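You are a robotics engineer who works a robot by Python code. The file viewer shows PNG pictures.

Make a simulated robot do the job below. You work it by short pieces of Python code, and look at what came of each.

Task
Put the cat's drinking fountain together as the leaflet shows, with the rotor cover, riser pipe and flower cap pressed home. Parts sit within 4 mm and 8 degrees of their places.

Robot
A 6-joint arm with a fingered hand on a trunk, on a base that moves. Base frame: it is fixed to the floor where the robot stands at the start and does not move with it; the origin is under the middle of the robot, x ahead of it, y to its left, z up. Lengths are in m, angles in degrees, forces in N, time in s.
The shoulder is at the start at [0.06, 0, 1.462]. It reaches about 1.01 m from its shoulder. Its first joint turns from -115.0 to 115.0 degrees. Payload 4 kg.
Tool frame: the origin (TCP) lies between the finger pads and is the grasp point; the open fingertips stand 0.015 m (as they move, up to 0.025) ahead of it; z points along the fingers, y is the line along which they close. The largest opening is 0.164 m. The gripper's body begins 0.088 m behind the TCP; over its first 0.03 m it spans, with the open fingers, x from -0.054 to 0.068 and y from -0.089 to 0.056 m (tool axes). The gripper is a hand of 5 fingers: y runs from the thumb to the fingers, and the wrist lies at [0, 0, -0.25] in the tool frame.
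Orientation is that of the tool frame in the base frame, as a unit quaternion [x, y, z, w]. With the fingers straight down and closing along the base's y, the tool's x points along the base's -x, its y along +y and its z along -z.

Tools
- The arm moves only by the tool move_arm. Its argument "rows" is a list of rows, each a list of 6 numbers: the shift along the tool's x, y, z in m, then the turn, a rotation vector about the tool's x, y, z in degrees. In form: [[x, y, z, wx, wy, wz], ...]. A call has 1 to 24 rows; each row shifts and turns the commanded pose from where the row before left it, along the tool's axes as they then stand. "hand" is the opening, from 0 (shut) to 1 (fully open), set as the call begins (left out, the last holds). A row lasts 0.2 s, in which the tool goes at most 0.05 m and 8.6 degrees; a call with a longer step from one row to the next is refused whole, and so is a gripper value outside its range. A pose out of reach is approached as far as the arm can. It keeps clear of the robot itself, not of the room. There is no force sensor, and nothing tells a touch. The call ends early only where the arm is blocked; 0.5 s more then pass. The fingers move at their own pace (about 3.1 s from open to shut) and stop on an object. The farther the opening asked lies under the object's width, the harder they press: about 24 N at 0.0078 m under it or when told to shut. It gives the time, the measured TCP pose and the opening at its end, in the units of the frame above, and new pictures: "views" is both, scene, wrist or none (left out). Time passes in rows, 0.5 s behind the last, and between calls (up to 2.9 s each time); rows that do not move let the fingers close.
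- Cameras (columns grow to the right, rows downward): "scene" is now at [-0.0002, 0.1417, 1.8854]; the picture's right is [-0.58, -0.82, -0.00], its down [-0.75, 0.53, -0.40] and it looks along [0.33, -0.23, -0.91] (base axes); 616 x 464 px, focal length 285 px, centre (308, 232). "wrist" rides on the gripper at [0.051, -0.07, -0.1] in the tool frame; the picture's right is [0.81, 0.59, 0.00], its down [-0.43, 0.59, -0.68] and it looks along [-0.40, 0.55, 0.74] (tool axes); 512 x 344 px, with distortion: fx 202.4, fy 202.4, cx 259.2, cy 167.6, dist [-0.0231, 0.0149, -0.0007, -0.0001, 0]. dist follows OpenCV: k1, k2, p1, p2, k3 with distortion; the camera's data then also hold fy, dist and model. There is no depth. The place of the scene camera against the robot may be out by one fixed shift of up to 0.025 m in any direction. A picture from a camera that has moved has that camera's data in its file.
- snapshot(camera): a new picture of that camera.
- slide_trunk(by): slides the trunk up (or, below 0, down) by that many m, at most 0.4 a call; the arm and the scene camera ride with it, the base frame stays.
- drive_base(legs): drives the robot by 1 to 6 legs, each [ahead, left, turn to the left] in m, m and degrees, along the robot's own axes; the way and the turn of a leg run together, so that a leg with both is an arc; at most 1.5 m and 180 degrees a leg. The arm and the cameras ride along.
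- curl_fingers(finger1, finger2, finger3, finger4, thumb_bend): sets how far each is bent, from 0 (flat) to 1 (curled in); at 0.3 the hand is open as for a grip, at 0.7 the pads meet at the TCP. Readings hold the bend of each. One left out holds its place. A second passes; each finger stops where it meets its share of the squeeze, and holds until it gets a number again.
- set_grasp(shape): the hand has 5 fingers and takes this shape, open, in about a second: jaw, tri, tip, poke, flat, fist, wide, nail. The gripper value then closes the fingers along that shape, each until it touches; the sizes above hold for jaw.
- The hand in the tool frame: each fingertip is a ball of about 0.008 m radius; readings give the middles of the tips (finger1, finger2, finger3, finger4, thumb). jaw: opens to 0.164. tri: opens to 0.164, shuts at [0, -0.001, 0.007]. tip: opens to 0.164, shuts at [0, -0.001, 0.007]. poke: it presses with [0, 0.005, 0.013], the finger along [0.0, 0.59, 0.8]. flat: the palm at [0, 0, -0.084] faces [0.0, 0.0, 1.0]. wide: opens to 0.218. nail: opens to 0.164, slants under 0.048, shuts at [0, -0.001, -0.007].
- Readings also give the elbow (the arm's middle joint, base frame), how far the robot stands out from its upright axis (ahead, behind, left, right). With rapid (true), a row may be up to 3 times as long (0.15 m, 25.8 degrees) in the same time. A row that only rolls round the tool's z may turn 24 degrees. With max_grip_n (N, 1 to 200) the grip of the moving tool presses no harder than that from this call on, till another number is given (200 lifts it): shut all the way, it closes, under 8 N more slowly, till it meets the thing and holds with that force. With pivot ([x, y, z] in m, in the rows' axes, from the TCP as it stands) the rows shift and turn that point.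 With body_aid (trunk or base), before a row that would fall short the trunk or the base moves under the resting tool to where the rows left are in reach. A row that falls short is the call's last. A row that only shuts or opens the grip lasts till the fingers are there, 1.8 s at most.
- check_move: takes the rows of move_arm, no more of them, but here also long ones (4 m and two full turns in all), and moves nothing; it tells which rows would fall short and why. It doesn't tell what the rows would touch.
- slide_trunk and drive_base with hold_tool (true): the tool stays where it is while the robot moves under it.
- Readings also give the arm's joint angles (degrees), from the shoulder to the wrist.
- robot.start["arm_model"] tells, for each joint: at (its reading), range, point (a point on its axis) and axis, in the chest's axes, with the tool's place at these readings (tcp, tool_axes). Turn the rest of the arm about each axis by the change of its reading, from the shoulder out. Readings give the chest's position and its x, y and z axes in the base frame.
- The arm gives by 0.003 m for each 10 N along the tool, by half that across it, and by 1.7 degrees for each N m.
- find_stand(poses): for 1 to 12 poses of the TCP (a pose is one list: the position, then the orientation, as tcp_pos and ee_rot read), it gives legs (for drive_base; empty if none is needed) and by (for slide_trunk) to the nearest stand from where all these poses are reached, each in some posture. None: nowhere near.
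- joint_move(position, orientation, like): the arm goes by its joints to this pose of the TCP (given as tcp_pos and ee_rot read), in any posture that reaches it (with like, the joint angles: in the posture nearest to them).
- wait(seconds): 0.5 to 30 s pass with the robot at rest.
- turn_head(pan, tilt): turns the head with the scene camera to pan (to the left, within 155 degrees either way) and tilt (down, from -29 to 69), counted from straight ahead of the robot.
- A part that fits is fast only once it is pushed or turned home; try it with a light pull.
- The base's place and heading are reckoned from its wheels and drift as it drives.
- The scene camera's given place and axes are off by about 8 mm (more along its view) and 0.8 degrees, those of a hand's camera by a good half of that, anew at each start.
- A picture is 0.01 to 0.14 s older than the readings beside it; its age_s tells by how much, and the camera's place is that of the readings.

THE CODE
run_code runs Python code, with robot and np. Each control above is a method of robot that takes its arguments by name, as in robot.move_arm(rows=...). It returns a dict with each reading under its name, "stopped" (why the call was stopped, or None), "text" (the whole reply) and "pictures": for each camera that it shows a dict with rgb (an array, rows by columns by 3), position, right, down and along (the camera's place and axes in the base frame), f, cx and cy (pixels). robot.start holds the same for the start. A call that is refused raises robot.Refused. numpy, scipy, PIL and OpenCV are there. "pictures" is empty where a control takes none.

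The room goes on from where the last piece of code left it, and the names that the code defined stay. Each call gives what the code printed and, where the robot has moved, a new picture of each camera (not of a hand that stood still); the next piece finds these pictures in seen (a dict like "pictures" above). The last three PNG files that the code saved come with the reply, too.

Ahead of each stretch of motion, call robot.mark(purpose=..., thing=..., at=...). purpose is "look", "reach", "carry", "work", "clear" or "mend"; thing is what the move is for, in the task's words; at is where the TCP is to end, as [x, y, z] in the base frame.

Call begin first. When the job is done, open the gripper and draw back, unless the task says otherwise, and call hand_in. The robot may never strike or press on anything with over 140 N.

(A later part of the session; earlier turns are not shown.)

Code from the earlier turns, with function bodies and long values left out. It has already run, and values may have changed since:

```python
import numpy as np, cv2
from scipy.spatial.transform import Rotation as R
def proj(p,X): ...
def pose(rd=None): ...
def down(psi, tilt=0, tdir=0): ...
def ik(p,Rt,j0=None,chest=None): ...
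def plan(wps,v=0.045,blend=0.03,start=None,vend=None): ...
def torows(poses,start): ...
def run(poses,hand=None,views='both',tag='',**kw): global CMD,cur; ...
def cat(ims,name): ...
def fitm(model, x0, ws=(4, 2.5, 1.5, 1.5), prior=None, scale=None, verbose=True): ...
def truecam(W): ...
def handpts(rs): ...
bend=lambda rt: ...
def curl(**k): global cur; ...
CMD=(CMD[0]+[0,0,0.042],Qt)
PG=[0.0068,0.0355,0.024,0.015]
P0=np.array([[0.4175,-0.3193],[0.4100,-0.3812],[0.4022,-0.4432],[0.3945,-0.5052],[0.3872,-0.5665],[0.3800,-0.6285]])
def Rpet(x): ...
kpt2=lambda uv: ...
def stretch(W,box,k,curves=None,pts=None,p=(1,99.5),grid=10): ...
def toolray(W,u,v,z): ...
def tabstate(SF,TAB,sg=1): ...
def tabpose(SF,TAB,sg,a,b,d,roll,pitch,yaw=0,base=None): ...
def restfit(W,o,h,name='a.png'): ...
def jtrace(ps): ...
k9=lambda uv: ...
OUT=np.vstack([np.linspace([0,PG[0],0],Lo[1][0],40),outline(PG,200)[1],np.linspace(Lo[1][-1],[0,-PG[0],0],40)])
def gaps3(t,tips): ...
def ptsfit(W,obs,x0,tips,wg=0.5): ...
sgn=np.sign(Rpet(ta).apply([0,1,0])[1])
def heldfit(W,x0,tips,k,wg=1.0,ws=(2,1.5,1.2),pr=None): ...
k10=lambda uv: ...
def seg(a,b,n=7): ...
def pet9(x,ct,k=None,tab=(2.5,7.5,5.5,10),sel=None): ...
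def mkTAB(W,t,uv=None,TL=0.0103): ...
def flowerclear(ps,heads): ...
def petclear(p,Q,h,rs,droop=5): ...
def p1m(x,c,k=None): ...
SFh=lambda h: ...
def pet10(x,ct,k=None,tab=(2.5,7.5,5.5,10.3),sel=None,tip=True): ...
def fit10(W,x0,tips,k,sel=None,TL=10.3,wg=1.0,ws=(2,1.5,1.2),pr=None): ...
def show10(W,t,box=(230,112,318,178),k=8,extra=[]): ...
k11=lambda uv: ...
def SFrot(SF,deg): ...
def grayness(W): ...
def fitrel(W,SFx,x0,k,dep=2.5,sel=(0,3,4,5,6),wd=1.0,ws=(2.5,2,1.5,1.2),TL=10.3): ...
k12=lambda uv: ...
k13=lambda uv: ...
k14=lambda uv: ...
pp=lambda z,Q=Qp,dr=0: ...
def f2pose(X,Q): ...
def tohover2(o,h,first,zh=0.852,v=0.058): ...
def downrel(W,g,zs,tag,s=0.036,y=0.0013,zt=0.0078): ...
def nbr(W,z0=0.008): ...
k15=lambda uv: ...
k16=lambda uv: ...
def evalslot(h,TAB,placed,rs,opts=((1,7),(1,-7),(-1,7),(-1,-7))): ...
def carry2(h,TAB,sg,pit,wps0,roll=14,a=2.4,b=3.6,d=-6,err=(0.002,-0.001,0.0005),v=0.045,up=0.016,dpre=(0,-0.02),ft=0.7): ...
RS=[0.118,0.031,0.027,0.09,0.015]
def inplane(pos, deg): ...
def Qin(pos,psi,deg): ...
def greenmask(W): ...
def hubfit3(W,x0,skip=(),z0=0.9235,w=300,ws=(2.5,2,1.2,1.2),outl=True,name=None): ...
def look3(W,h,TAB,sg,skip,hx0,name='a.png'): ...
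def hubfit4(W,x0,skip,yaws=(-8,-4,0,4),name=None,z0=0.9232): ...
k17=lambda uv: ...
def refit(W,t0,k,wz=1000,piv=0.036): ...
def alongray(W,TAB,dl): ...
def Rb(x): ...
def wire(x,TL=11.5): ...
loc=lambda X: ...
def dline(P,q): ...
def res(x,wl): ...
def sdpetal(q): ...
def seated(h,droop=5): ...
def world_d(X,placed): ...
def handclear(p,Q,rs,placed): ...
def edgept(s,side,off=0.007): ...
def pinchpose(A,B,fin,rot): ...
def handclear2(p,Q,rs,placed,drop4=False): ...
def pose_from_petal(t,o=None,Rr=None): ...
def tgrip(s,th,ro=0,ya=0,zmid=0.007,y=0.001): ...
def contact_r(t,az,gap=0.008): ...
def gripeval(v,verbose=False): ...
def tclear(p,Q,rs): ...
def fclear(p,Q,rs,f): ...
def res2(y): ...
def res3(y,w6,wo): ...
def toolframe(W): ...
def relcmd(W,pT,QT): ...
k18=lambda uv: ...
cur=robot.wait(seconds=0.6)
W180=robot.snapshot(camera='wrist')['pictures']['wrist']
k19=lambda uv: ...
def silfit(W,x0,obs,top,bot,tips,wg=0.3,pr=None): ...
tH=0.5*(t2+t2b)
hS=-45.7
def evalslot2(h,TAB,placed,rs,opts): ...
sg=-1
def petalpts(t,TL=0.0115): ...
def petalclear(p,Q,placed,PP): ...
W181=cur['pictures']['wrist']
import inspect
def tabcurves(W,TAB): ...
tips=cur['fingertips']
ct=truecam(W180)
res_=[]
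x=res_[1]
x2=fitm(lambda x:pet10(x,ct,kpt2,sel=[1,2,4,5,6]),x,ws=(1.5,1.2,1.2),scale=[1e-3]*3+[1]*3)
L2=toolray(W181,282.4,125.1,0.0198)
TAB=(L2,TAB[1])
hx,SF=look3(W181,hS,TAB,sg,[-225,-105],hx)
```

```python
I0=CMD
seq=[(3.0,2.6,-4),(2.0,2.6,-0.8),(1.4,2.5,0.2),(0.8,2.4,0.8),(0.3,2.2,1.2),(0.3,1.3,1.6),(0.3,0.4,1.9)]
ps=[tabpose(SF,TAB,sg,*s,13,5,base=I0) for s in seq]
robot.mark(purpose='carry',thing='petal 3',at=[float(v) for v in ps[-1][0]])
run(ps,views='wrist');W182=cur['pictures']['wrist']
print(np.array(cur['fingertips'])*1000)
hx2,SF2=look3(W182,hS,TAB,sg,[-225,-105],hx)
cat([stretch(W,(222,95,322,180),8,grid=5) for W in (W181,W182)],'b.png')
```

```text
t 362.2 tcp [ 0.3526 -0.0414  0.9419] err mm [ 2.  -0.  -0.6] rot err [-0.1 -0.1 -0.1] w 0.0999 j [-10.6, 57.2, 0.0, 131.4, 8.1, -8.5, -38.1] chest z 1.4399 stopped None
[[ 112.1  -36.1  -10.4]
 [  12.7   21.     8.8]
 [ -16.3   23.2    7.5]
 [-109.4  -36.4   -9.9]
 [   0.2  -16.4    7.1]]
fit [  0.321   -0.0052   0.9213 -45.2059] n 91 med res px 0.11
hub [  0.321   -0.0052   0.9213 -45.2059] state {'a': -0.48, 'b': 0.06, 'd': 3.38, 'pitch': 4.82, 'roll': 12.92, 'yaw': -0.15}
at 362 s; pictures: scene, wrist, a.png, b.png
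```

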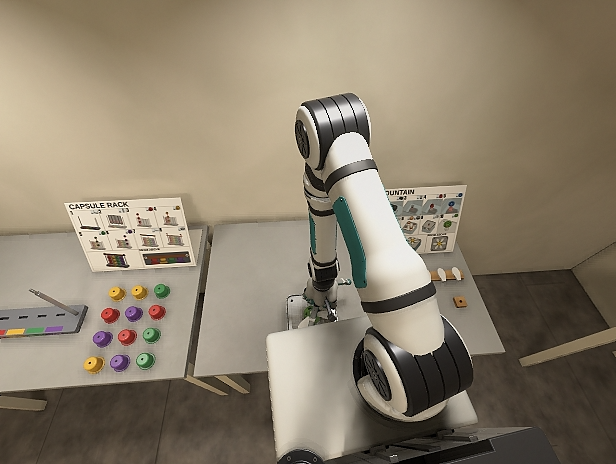

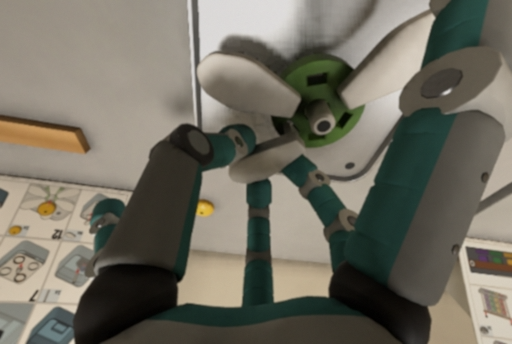

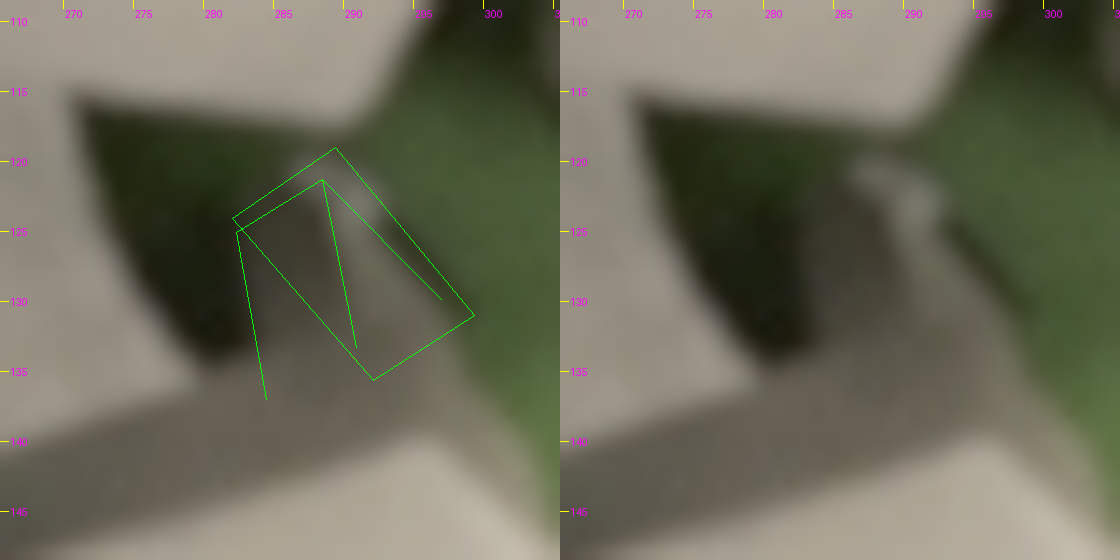

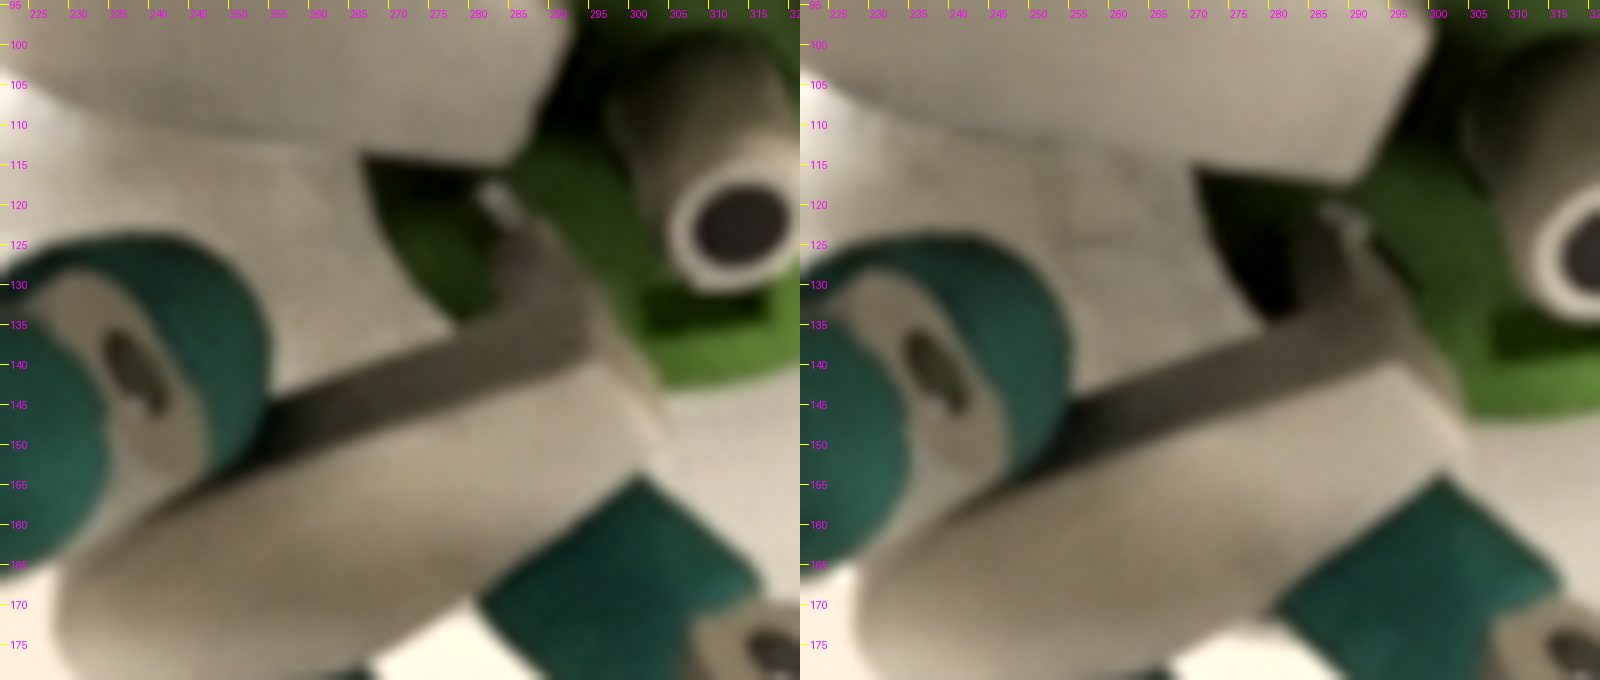

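```python
hx,SF=hx2,SF2;I0=CMD
ps=[tabpose(SFrot(SF,r),TAB,sg,-0.2,0.06,d,13,5,base=I0) for r,d in((1.5,3.4),(3,3.5),(4.5,3.6))]
robot.mark(purpose='work',thing='petal 3',at=[float(v) for v in ps[-1][0]])
run(ps,views='wrist');W183=cur['pictures']['wrist']
print(np.array(cur['fingertips'])[[1,2,4]]*1000)
hx2,SF2=look3(W183,hS,TAB,sg,[-225,-105],hx)
cat([stretch(W,(222,95,322,180),8,grid=5) for W in (W182,W183)],'b.png')
```

```text
t 363.3 tcp [ 0.3552 -0.0391  0.9431] err mm [ 2.2 -0.4  0.8] rot err [-0.  -0.1  0.3] w 0.0999 j [-10.8, 57.1, 0.0, 131.1, 6.8, -8.1, -41.1] chest z 1.4399 stopped None
[[ 12.7  21.    8.8]
 [-16.3  23.2   7.5]
 [  0.2 -16.4   7.1]]
fit [  0.32    -0.0048   0.9225 -44.0921] n 86 med res px 0.09
hub [  0.32    -0.0048   0.9225 -44.0921] state {'a': 0.42, 'b': -0.42, 'd': 2.65, 'pitch': 5.11, 'roll': 12.83, 'yaw': -3.63}
at 363 s; pictures: scene, wrist, a.png, b.png
```

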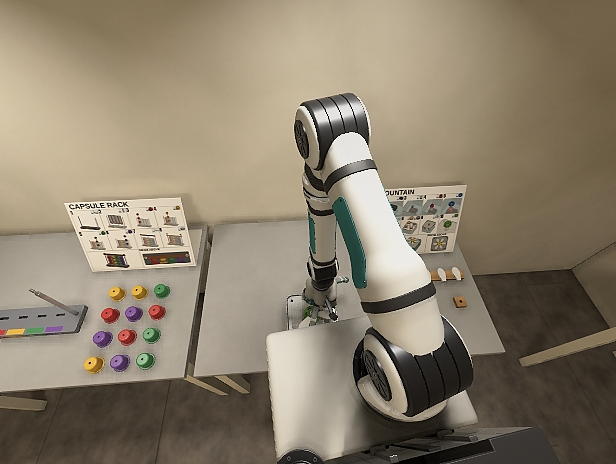

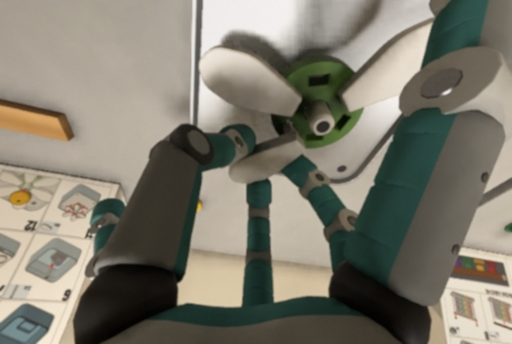

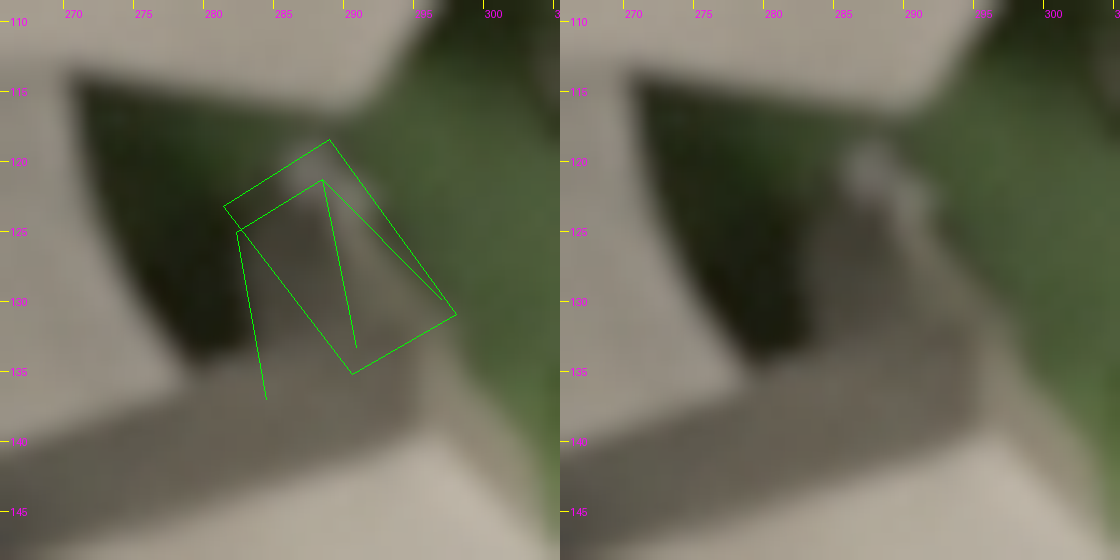

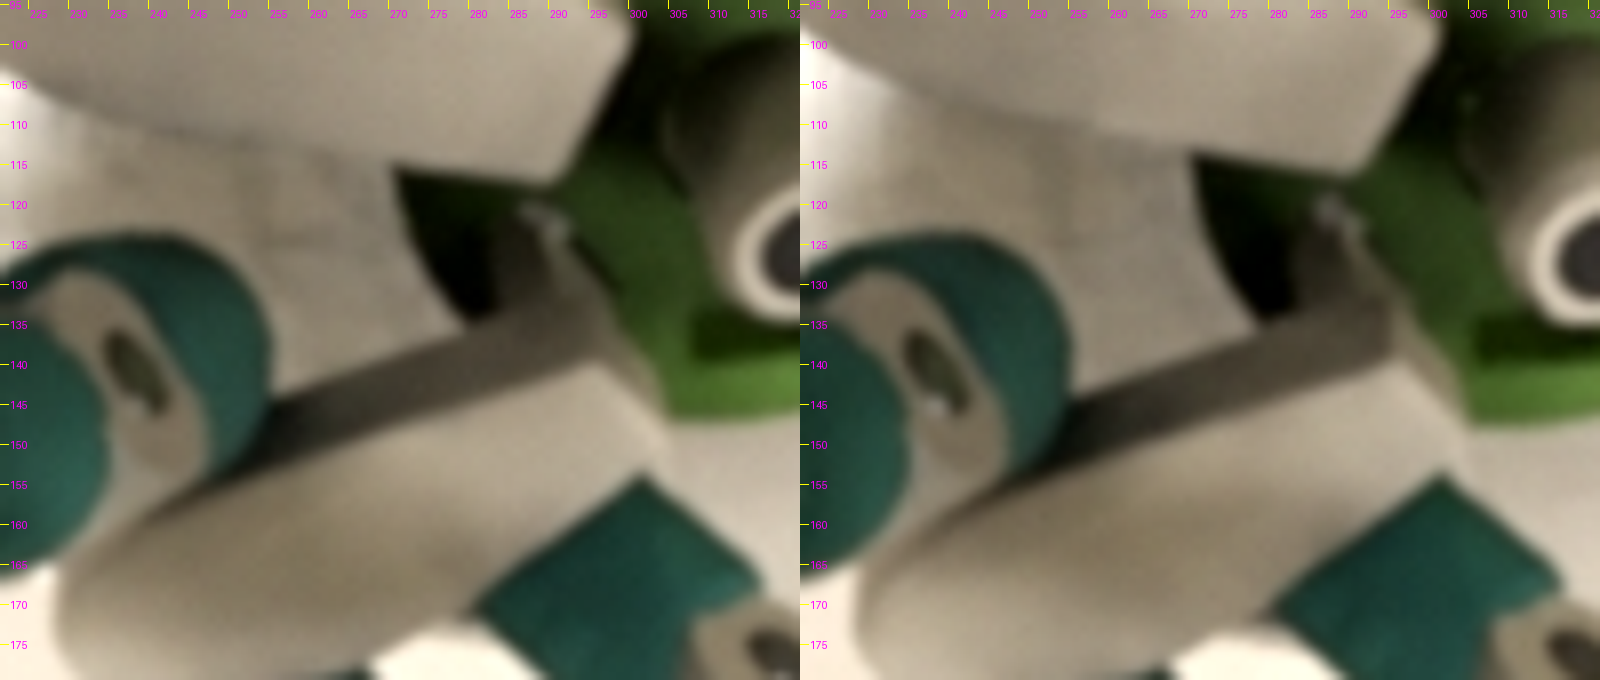

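```python
hx,SF=hx2,SF2;I0=CMD
TAB=alongray(W183,TAB,-0.0015);print(tabstate(SF,TAB,sg))
seq=[(0.5,0.7,0.4,1.6,12.8,5,-1.8),(1.2,0.7,0.5,2.2,12.3,5,-0.3),(2,0.7,0.55,3.0,11,4.5,0),(2.8,0.7,0.6,3.6,9.8,4.2,0),(3.5,0.7,0.6,4.2,8.5,4,0)]
ps=[tabpose(SFrot(SF,r),TAB,sg,a,b,d,ro,pi,yaw=yw,base=I0) for r,a,b,d,ro,pi,yw in seq]
robot.mark(purpose='carry',thing='petal 3',at=[float(v) for v in ps[-1][0]])
run(ps,views='wrist');W184=cur['pictures']['wrist']
print(np.array(cur['fingertips'])[[1,2,4]]*1000)
hx2,SF2=look3(W184,hS,TAB,sg,[-225,-105],hx+[0,0,0,3])
cat([stretch(W,(222,95,322,180),8,grid=5) for W in (W183,W184)],'b.png')
```

```text
{'a': 0.76, 'b': 0.27, 'd': 1.37, 'pitch': 5.11, 'roll': 12.83, 'yaw': -3.63}
t 364.5 tcp [ 0.3545 -0.0389  0.9391] err mm [ 2.3 -0.2 -0.1] rot err [ 0.2  0.3 -0.1] w 0.0999 j [-9.0, 58.0, 0.0, 132.9, -5.0, -14.6, -31.0] chest z 1.4398 stopped None
[[ 13.8  21.5   9.6]
 [-16.3  23.2   7.5]
 [  0.2 -16.4   7.1]]
Traceback (most recent call last):
  File "code277", line 7, in look3
    hx=hubfit3(W,hx0,skip=skip)
  File "code276", line 19, in hubfit3
    x=fitm(m,[x0[0],x0[1],z0,x0[3]],ws=ws,prior=lambda x:np.array([(x[2]-z0)*w]))
  File "code17", line 34, in fitm
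    o=least_squares(res,x,loss='soft_l1',f_scale=0.3,x_scale=scale if scale is not None else 'jac',diff_step=None);x=o.x
  File "code17", line 31, in res
    r_=[((proj(c[0],c[1])-e)*n).sum(1)[ok] for c,(e,n,ok) in zip(model(y),obs)]
          ~~~~~~~~~~~~~~~^~
ValueError: operands could not be broadcast together with shapes (4,2) (50,2)
at 365 s; pictures: scene, wrist
```

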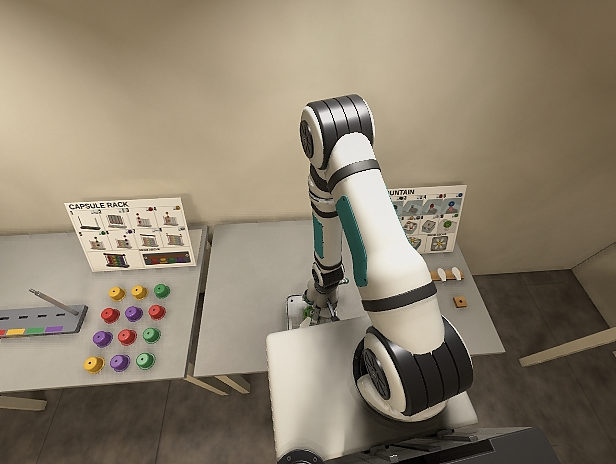

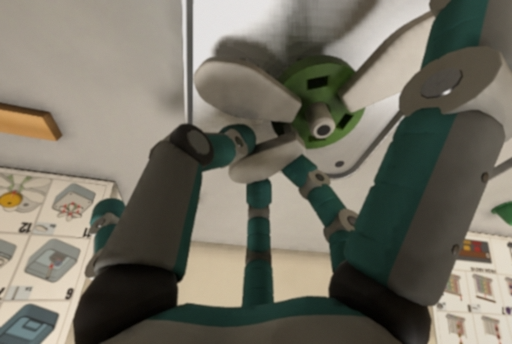

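```python
cat([stretch(W,(222,95,322,180),8,grid=5) for W in (W183,W184)],'b.png')
cat([stretch(W,(185,30,395,190),4,grid=10) for W in (W183,W184)],'c.png')
for y0 in (-50,-47,-44):
    try:
        print(hubfit3(W184,[hx[0],hx[1],hx[2],y0],skip=[-225,-105]))
    except Exception as e: print(y0,e)
```

```text
fit [  0.3201  -0.0054   0.9223 -48.5769] n 72 med res px 0.14
[  0.3201  -0.0054   0.9223 -48.5769]
-47 operands could not be broadcast together with shapes (4,2) (50,2) 
fit [  0.3204  -0.0049   0.9216 -40.3091] n 86 med res px 0.17
[  0.3204  -0.0049   0.9216 -40.3091]
at 365 s; pictures: b.png, c.png
```

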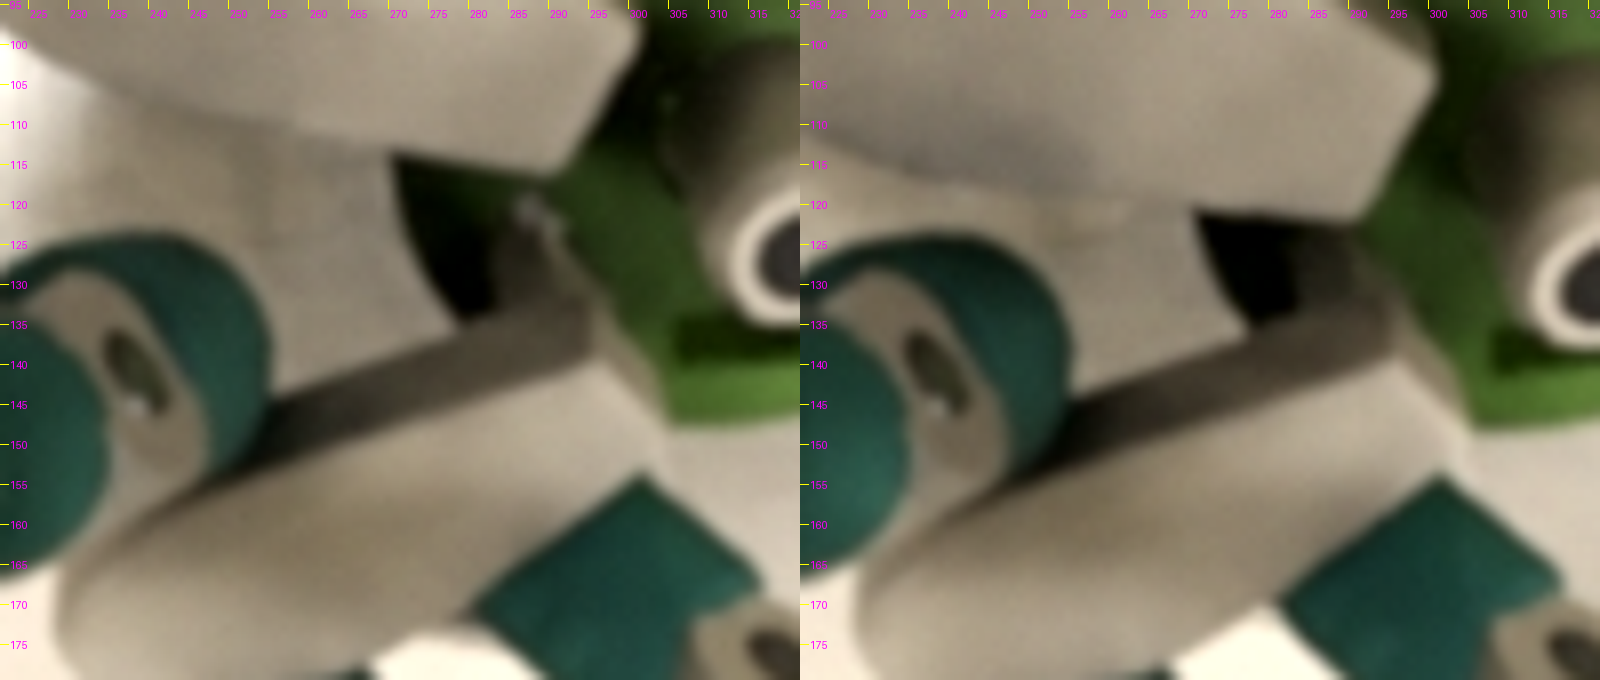

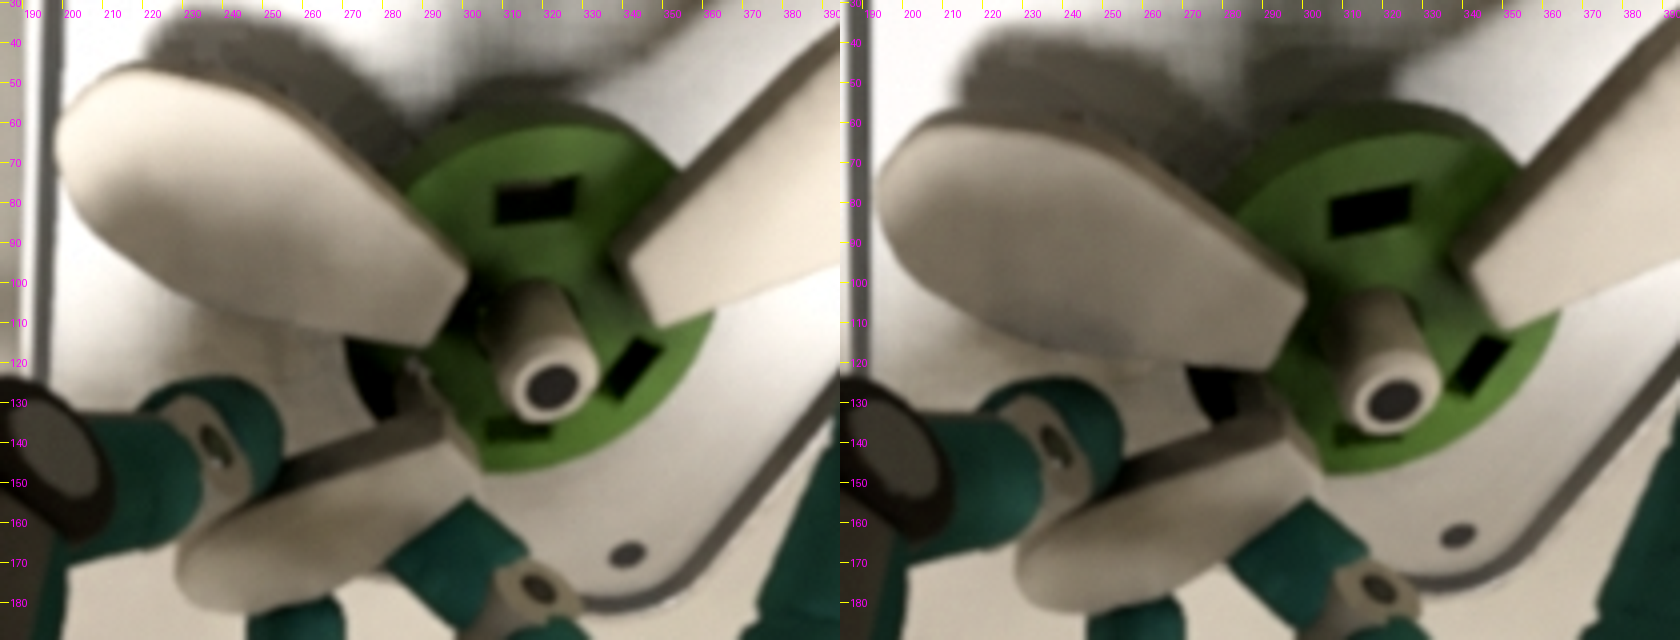

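```python
hx2,SF2=look3(W184,-41,TAB,sg,[-220,-100],[0.3204,-0.0049,0.9216,-40.3])
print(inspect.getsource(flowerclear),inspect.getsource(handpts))
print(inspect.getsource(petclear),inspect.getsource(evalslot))
```

```text
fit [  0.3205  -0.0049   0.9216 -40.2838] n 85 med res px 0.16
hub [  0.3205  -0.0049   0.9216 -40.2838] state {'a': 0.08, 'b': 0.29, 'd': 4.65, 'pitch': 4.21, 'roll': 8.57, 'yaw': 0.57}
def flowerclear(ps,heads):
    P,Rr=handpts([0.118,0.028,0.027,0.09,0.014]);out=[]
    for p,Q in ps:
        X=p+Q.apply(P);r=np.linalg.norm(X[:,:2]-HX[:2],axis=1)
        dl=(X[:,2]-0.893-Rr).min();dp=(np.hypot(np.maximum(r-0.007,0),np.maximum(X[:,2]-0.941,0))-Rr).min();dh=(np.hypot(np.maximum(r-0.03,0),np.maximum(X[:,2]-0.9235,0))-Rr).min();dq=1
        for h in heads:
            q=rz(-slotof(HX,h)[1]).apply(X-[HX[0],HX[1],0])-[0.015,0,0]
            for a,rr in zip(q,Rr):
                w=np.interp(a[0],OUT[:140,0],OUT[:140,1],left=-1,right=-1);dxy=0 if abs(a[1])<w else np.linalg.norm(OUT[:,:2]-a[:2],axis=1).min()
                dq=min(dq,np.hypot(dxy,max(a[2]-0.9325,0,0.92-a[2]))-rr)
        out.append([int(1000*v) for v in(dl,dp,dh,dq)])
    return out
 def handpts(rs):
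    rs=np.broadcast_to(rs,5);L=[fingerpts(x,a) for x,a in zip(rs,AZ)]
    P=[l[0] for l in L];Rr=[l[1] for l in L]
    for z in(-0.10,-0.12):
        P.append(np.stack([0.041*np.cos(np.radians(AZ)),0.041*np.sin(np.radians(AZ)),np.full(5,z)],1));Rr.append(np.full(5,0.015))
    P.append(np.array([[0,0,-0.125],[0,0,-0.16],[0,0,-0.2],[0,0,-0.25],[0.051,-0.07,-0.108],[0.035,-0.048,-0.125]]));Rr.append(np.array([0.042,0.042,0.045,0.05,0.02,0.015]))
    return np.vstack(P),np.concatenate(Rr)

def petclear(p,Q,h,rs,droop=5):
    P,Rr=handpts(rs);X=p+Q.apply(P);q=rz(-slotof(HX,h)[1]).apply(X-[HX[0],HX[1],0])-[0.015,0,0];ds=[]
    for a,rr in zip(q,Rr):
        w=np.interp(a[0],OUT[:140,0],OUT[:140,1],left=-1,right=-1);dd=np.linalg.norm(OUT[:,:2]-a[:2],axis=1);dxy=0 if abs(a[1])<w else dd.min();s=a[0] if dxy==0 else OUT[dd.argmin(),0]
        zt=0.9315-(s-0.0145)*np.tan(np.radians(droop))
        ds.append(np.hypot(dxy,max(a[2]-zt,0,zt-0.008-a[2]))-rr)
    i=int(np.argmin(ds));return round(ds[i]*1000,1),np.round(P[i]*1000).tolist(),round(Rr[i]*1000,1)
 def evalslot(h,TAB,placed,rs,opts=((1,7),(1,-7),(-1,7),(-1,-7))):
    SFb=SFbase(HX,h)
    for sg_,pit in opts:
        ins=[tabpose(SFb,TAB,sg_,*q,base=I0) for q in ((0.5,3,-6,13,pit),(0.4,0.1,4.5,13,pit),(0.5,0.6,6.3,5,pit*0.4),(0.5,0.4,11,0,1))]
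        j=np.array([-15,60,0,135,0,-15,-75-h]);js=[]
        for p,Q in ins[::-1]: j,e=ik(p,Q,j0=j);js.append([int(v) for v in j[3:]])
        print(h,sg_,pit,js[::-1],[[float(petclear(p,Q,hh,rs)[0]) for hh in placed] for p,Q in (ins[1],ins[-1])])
at 365 s; pictures: a.png
```

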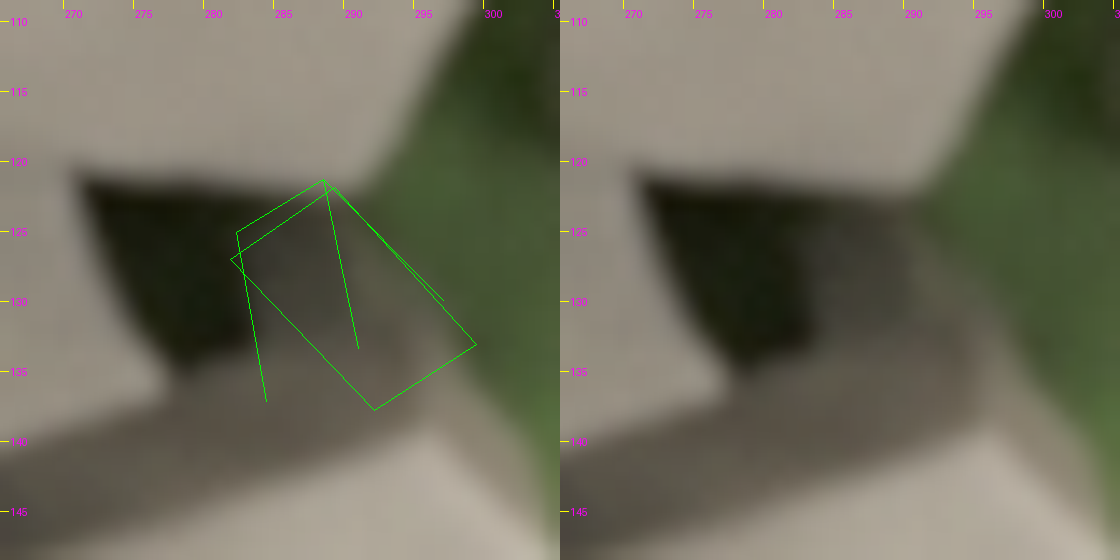

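```python
hx,SF=hx2,SF2;I0=CMD
seq=[(1.2,0.3,0.3,5.3,7.3,3.7,0.3),(2.4,0.35,0.25,6.0,6,3.2,0),(3.6,0.35,0.17,6.7,4.8,2.6,0),(4.8,0.35,0.05,7.3,3.5,2,0)]
ps=[tabpose(SFrot(SF,r),TAB,sg,a,b,d,ro,pi,yaw=yw,base=I0) for r,a,b,d,ro,pi,yw in seq]
print([np.round(j,0).tolist() for j in [ik(p,Q,j0=np.array(cur['joints']) if 'joints' in cur else None)[0] for p,Q in ps]] if 'joints' in cur else list(cur.keys()))
robot.mark(purpose='carry',thing='petal 3',at=[float(v) for v in ps[-1][0]])
run(ps,views='wrist');W185=cur['pictures']['wrist']
print(np.array(cur['fingertips'])[[1,2,4]]*1000)
cat([stretch(W,(222,95,322,180),8,grid=5) for W in (W184,W185)],'b.png')
hx2,SF2=look3(W185,-36,TAB,sg,[-216,-96],hx+[0,0,0,4.5])
```

```text
['stopped', 'text', 'time', 'tcp_pos', 'ee_rot', 'width', 'shape', 'bend', 'fingertips', 'joint angles', 'elbow', "joints allow a turn about the tool's z of", 'trunk travel left (down, up)', 'robot x, y, heading', 'stands out', 'chest position', 'chest axes', 'head pan, tilt', 'pictures']
t 365.8 tcp [ 0.3564 -0.0365  0.936 ] err mm [ 3.1 -0.2 -0.6] rot err [ 0.1 -0.2  0.1] w 0.0999 j [-7.3, 59.5, 0.0, 135.0, -9.3, -23.6, -34.6] chest z 1.4398 stopped None
[[ 13.8  21.5   9.6]
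 [-16.3  23.2   7.5]
 [  0.2 -16.4   7.1]]
fit [  0.321   -0.0047   0.9227 -36.6353] n 67 med res px 0.13
hub [  0.321   -0.0047   0.9227 -36.6353] state {'a': -0.07, 'b': -0.3, 'd': 7.41, 'pitch': 1.69, 'roll': 3.47, 'yaw': -1.38}
at 366 s; pictures: scene, wrist, b.png, a.png
```

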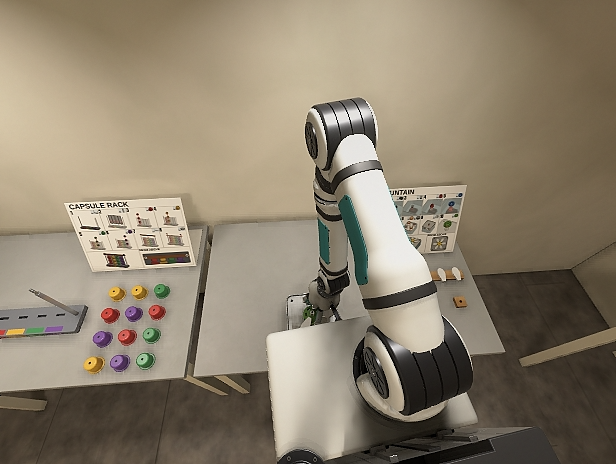

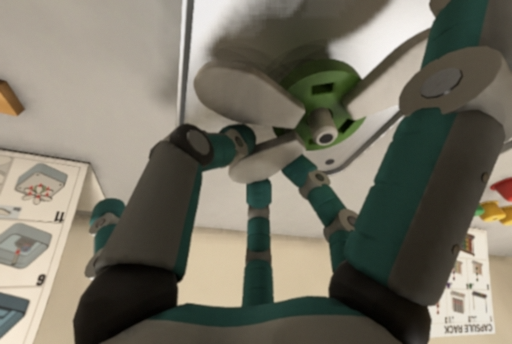

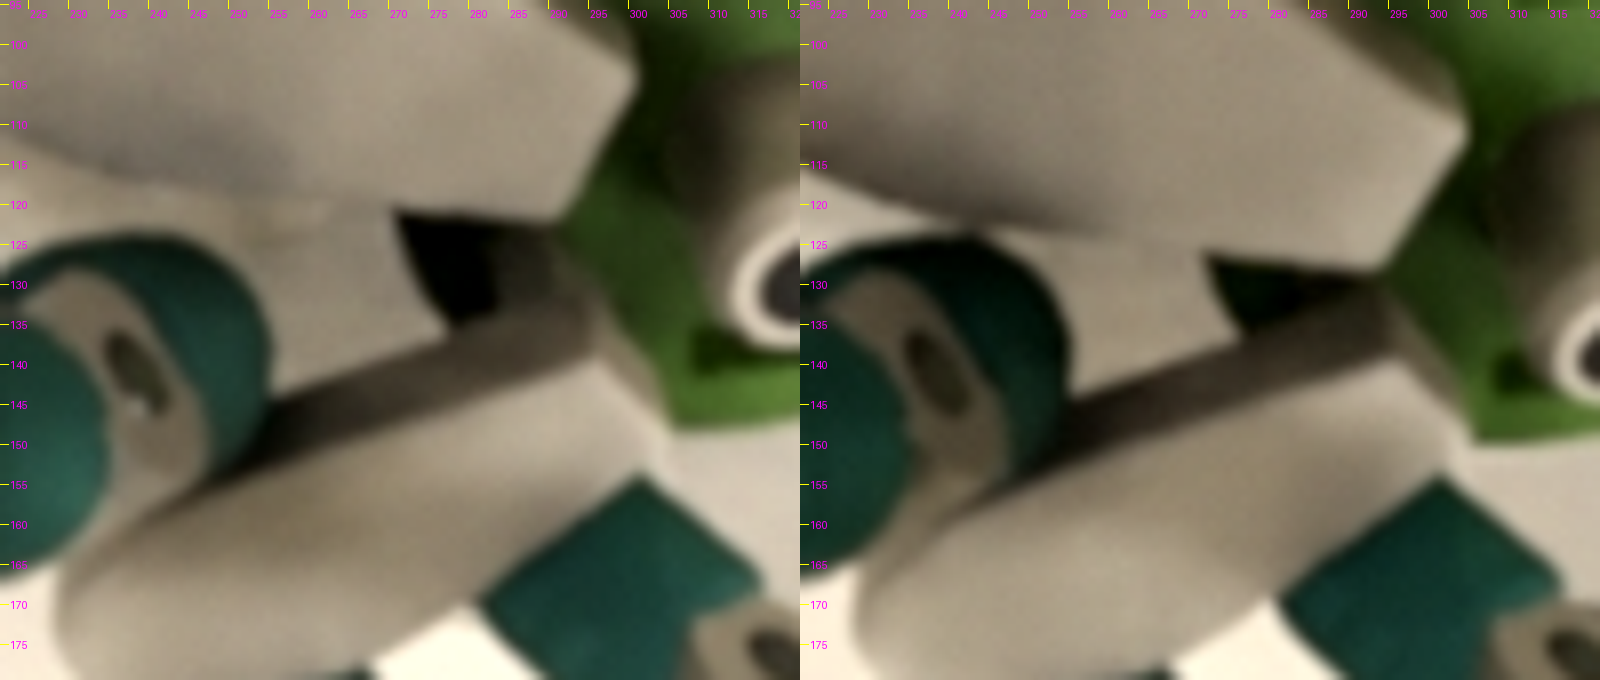

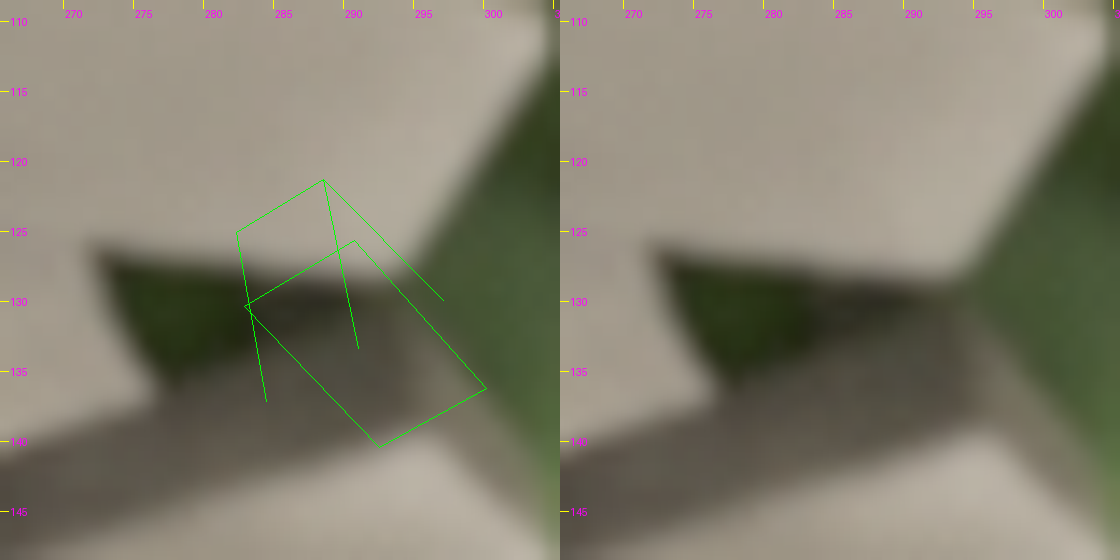

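```python
hx,SF=hx2,SF2
robot.mark(purpose='clear',thing='petal 3',at=[float(v) for v in CMD[0]])
curl(finger2=bend(0.030),finger3=bend(0.031),thumb_bend=bend(0.0195))
W186=robot.snapshot(camera='wrist')['pictures']['wrist']
cat([stretch(W,(185,30,395,200),4,grid=10) for W in (W185,W186)],'b.png')
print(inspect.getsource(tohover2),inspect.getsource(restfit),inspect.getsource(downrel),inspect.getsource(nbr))
```

```text
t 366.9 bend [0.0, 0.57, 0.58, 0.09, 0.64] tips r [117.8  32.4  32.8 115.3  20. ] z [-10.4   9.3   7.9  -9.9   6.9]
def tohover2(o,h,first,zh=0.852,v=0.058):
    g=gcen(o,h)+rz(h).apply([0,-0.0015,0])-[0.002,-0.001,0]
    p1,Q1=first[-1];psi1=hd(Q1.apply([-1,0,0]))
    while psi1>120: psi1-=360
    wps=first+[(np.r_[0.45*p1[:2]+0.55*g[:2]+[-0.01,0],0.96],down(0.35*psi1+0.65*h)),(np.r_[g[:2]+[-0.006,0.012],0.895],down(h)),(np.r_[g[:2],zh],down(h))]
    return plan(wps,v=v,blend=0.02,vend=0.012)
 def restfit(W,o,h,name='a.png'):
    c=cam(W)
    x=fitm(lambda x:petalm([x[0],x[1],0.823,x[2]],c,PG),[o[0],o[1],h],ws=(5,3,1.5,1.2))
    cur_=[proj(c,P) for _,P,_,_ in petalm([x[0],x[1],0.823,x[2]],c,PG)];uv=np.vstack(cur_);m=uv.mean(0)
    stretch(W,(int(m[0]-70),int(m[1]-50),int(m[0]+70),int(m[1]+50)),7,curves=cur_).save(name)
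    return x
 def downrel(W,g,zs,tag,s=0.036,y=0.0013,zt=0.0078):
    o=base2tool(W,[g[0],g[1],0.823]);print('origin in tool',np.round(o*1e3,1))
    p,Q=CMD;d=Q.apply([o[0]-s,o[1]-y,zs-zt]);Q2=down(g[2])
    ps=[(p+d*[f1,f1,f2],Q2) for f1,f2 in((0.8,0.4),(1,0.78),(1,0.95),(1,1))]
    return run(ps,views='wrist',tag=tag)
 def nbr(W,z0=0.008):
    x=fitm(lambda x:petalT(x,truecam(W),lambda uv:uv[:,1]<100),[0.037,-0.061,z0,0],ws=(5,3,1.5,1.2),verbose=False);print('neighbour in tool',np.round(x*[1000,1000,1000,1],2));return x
at 367 s; pictures: scene, wrist, b.png
```

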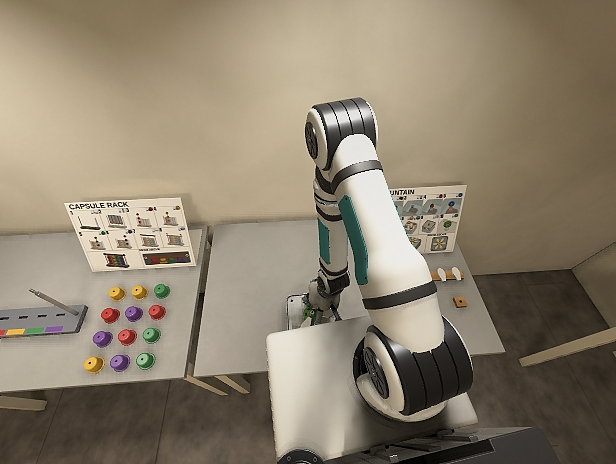

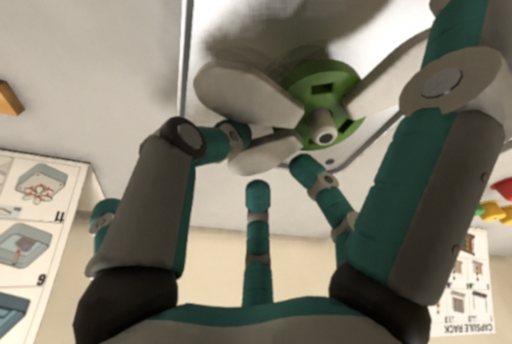

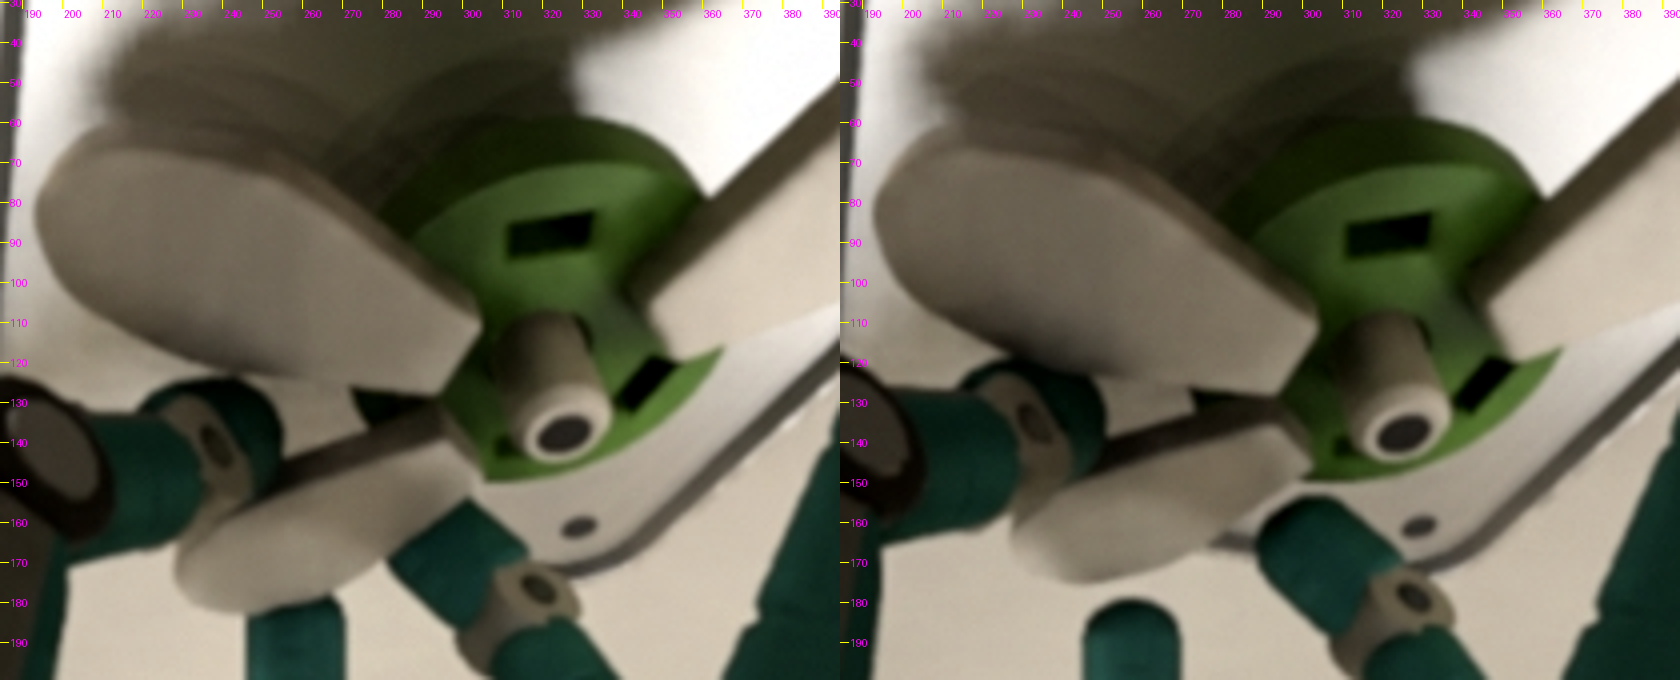

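```python
p,Q=CMD
print(Q.apply([0,0,-1]),RS)
w1=(p+Q.apply([0,0.001,-0.012])*0.5+[0,0,0.006],Q)
w2=(p+Q.apply([0,0.001,-0.03])*0.5+[0,0,0.015],Q)
w3=(np.array([0.372,-0.075,0.985]),down(-28)*R.from_euler('x',-4,degrees=True))
ps=plan([w1,w2,w3],v=0.035,blend=0.01)
print(robot.check_move(rows=torows(ps,CMD))['text'][:400])
print(np.round((down(-36).inv()*Q).as_rotvec(degrees=True),1))
print(jtrace(ps))
```

```text
[-0.1398 -0.082   0.9868] [0.118, 0.031, 0.027, 0.09, 0.015]
every row is in reach
fingertips at the last pose, as now bent (base frame): [[0.258, -0.055, 0.992], [0.37, -0.043, 0.978], [0.404, -0.06, 0.98], [0.454, -0.159, 0.992], [0.365, -0.093, 0.976]]
[-8.7 -3.5  3.4]
[[137, -10, -23, -34], [138, -13, -18, -36], [137, -19, -12, -37], [136, -25, -9, -35], [135, -30, -7, -32]]
at 367 s; pictures: scene, wrist
```

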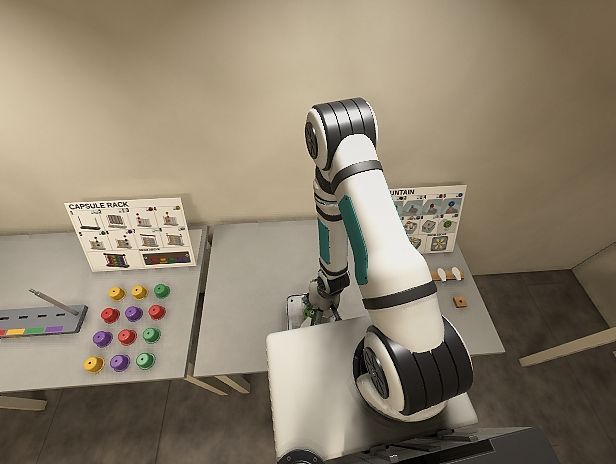

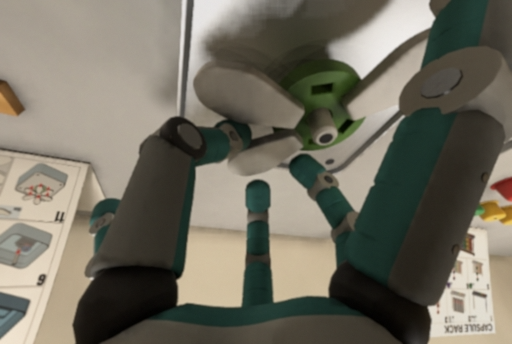

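```python
p,Q=CMD
w1=(p+[0,0,0.012],Q);w2=(p+[0.001,-0.001,0.026],Q)
w3=(np.array([0.366,-0.075,0.985]),down(-30)*R.from_euler('y',-1,degrees=True))
psA=plan([w1,w2,w3],v=0.035,blend=0.008)
print(jtrace(psA))
CM0=CMD
CMD=psA[-1]
psB=tohover2(P0[3],-6.3,[(np.array([0.372,-0.12,0.985]),down(-27))])
CMD=CM0
print(jtrace(psA+psB));print(np.round([q[0] for q in psB],3));print(P0)
```

```text
[[137, -10, -23, -34], [137, -10, -17, -38], [136, -7, -11, -46], [136, -2, -7, -54], [135, 6, -5, -62]]
[[137, -10, -23, -34], [137, -10, -17, -38], [136, -7, -11, -46], [136, -2, -7, -54], [135, 6, -5, -62], [134, 2, -4, -66], [132, -1, -2, -76], [128, 8, 0, -98], [123, 1, 4, -102], [117, 0, 8, -111], [108, 0, 11, -119], [99, 0, 16, -125], [88, 0, 21, -130], [80, 0, 24, -132], [76, 0, 24, -133], [74, 0, 24, -133]]
[[ 0.37  -0.103  0.985]
 [ 0.376 -0.158  0.981]
 [ 0.381 -0.213  0.974]
 [ 0.387 -0.268  0.968]
 [ 0.392 -0.323  0.961]
 [ 0.401 -0.375  0.944]
 [ 0.41  -0.426  0.923]
 [ 0.419 -0.477  0.903]
 [ 0.424 -0.501  0.882]
 [ 0.427 -0.507  0.863]
 [ 0.429 -0.51   0.852]]
[[ 0.4175 -0.3193]
 [ 0.41   -0.3812]
 [ 0.4022 -0.4432]
 [ 0.3945 -0.5052]
 [ 0.3872 -0.5665]
 [ 0.38   -0.6285]]
at 367 s; pictures: none, as the robot has not moved
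```

```python
robot.mark(purpose='clear',thing='petal 3',at=[0.366,-0.075,0.985])
run(psA,views='wrist');W187=cur['pictures']['wrist']
curl(finger4=0.3,thumb_bend=bend(0.029))
stretch(W187,(215,60,385,200),7).save('b.png')
hx=hubfit3(W187,hx,skip=[-216,-96,-36],name='a.png')
```

```text
t 368.2 tcp [ 0.3687 -0.0743  0.9859] err mm [2.7 0.7 0.9] rot err [-0.   0.2 -0.1] w 0.099 j [-3.4, 49.1, 0.0, 134.8, 6.2, -4.7, -62.8] chest z 1.4398 stopped None
t 369.5 bend [0.0, 0.59, 0.58, 0.21, 0.59] tips r [117.8  31.5  32.8 100.3  30.1] z [-10.4   7.3   7.9  -0.5   7.3]
fit [  0.3212  -0.0051   0.9229 -36.5792] n 71 med res px 0.1
at 369 s; pictures: scene, wrist, b.png, a.png
```

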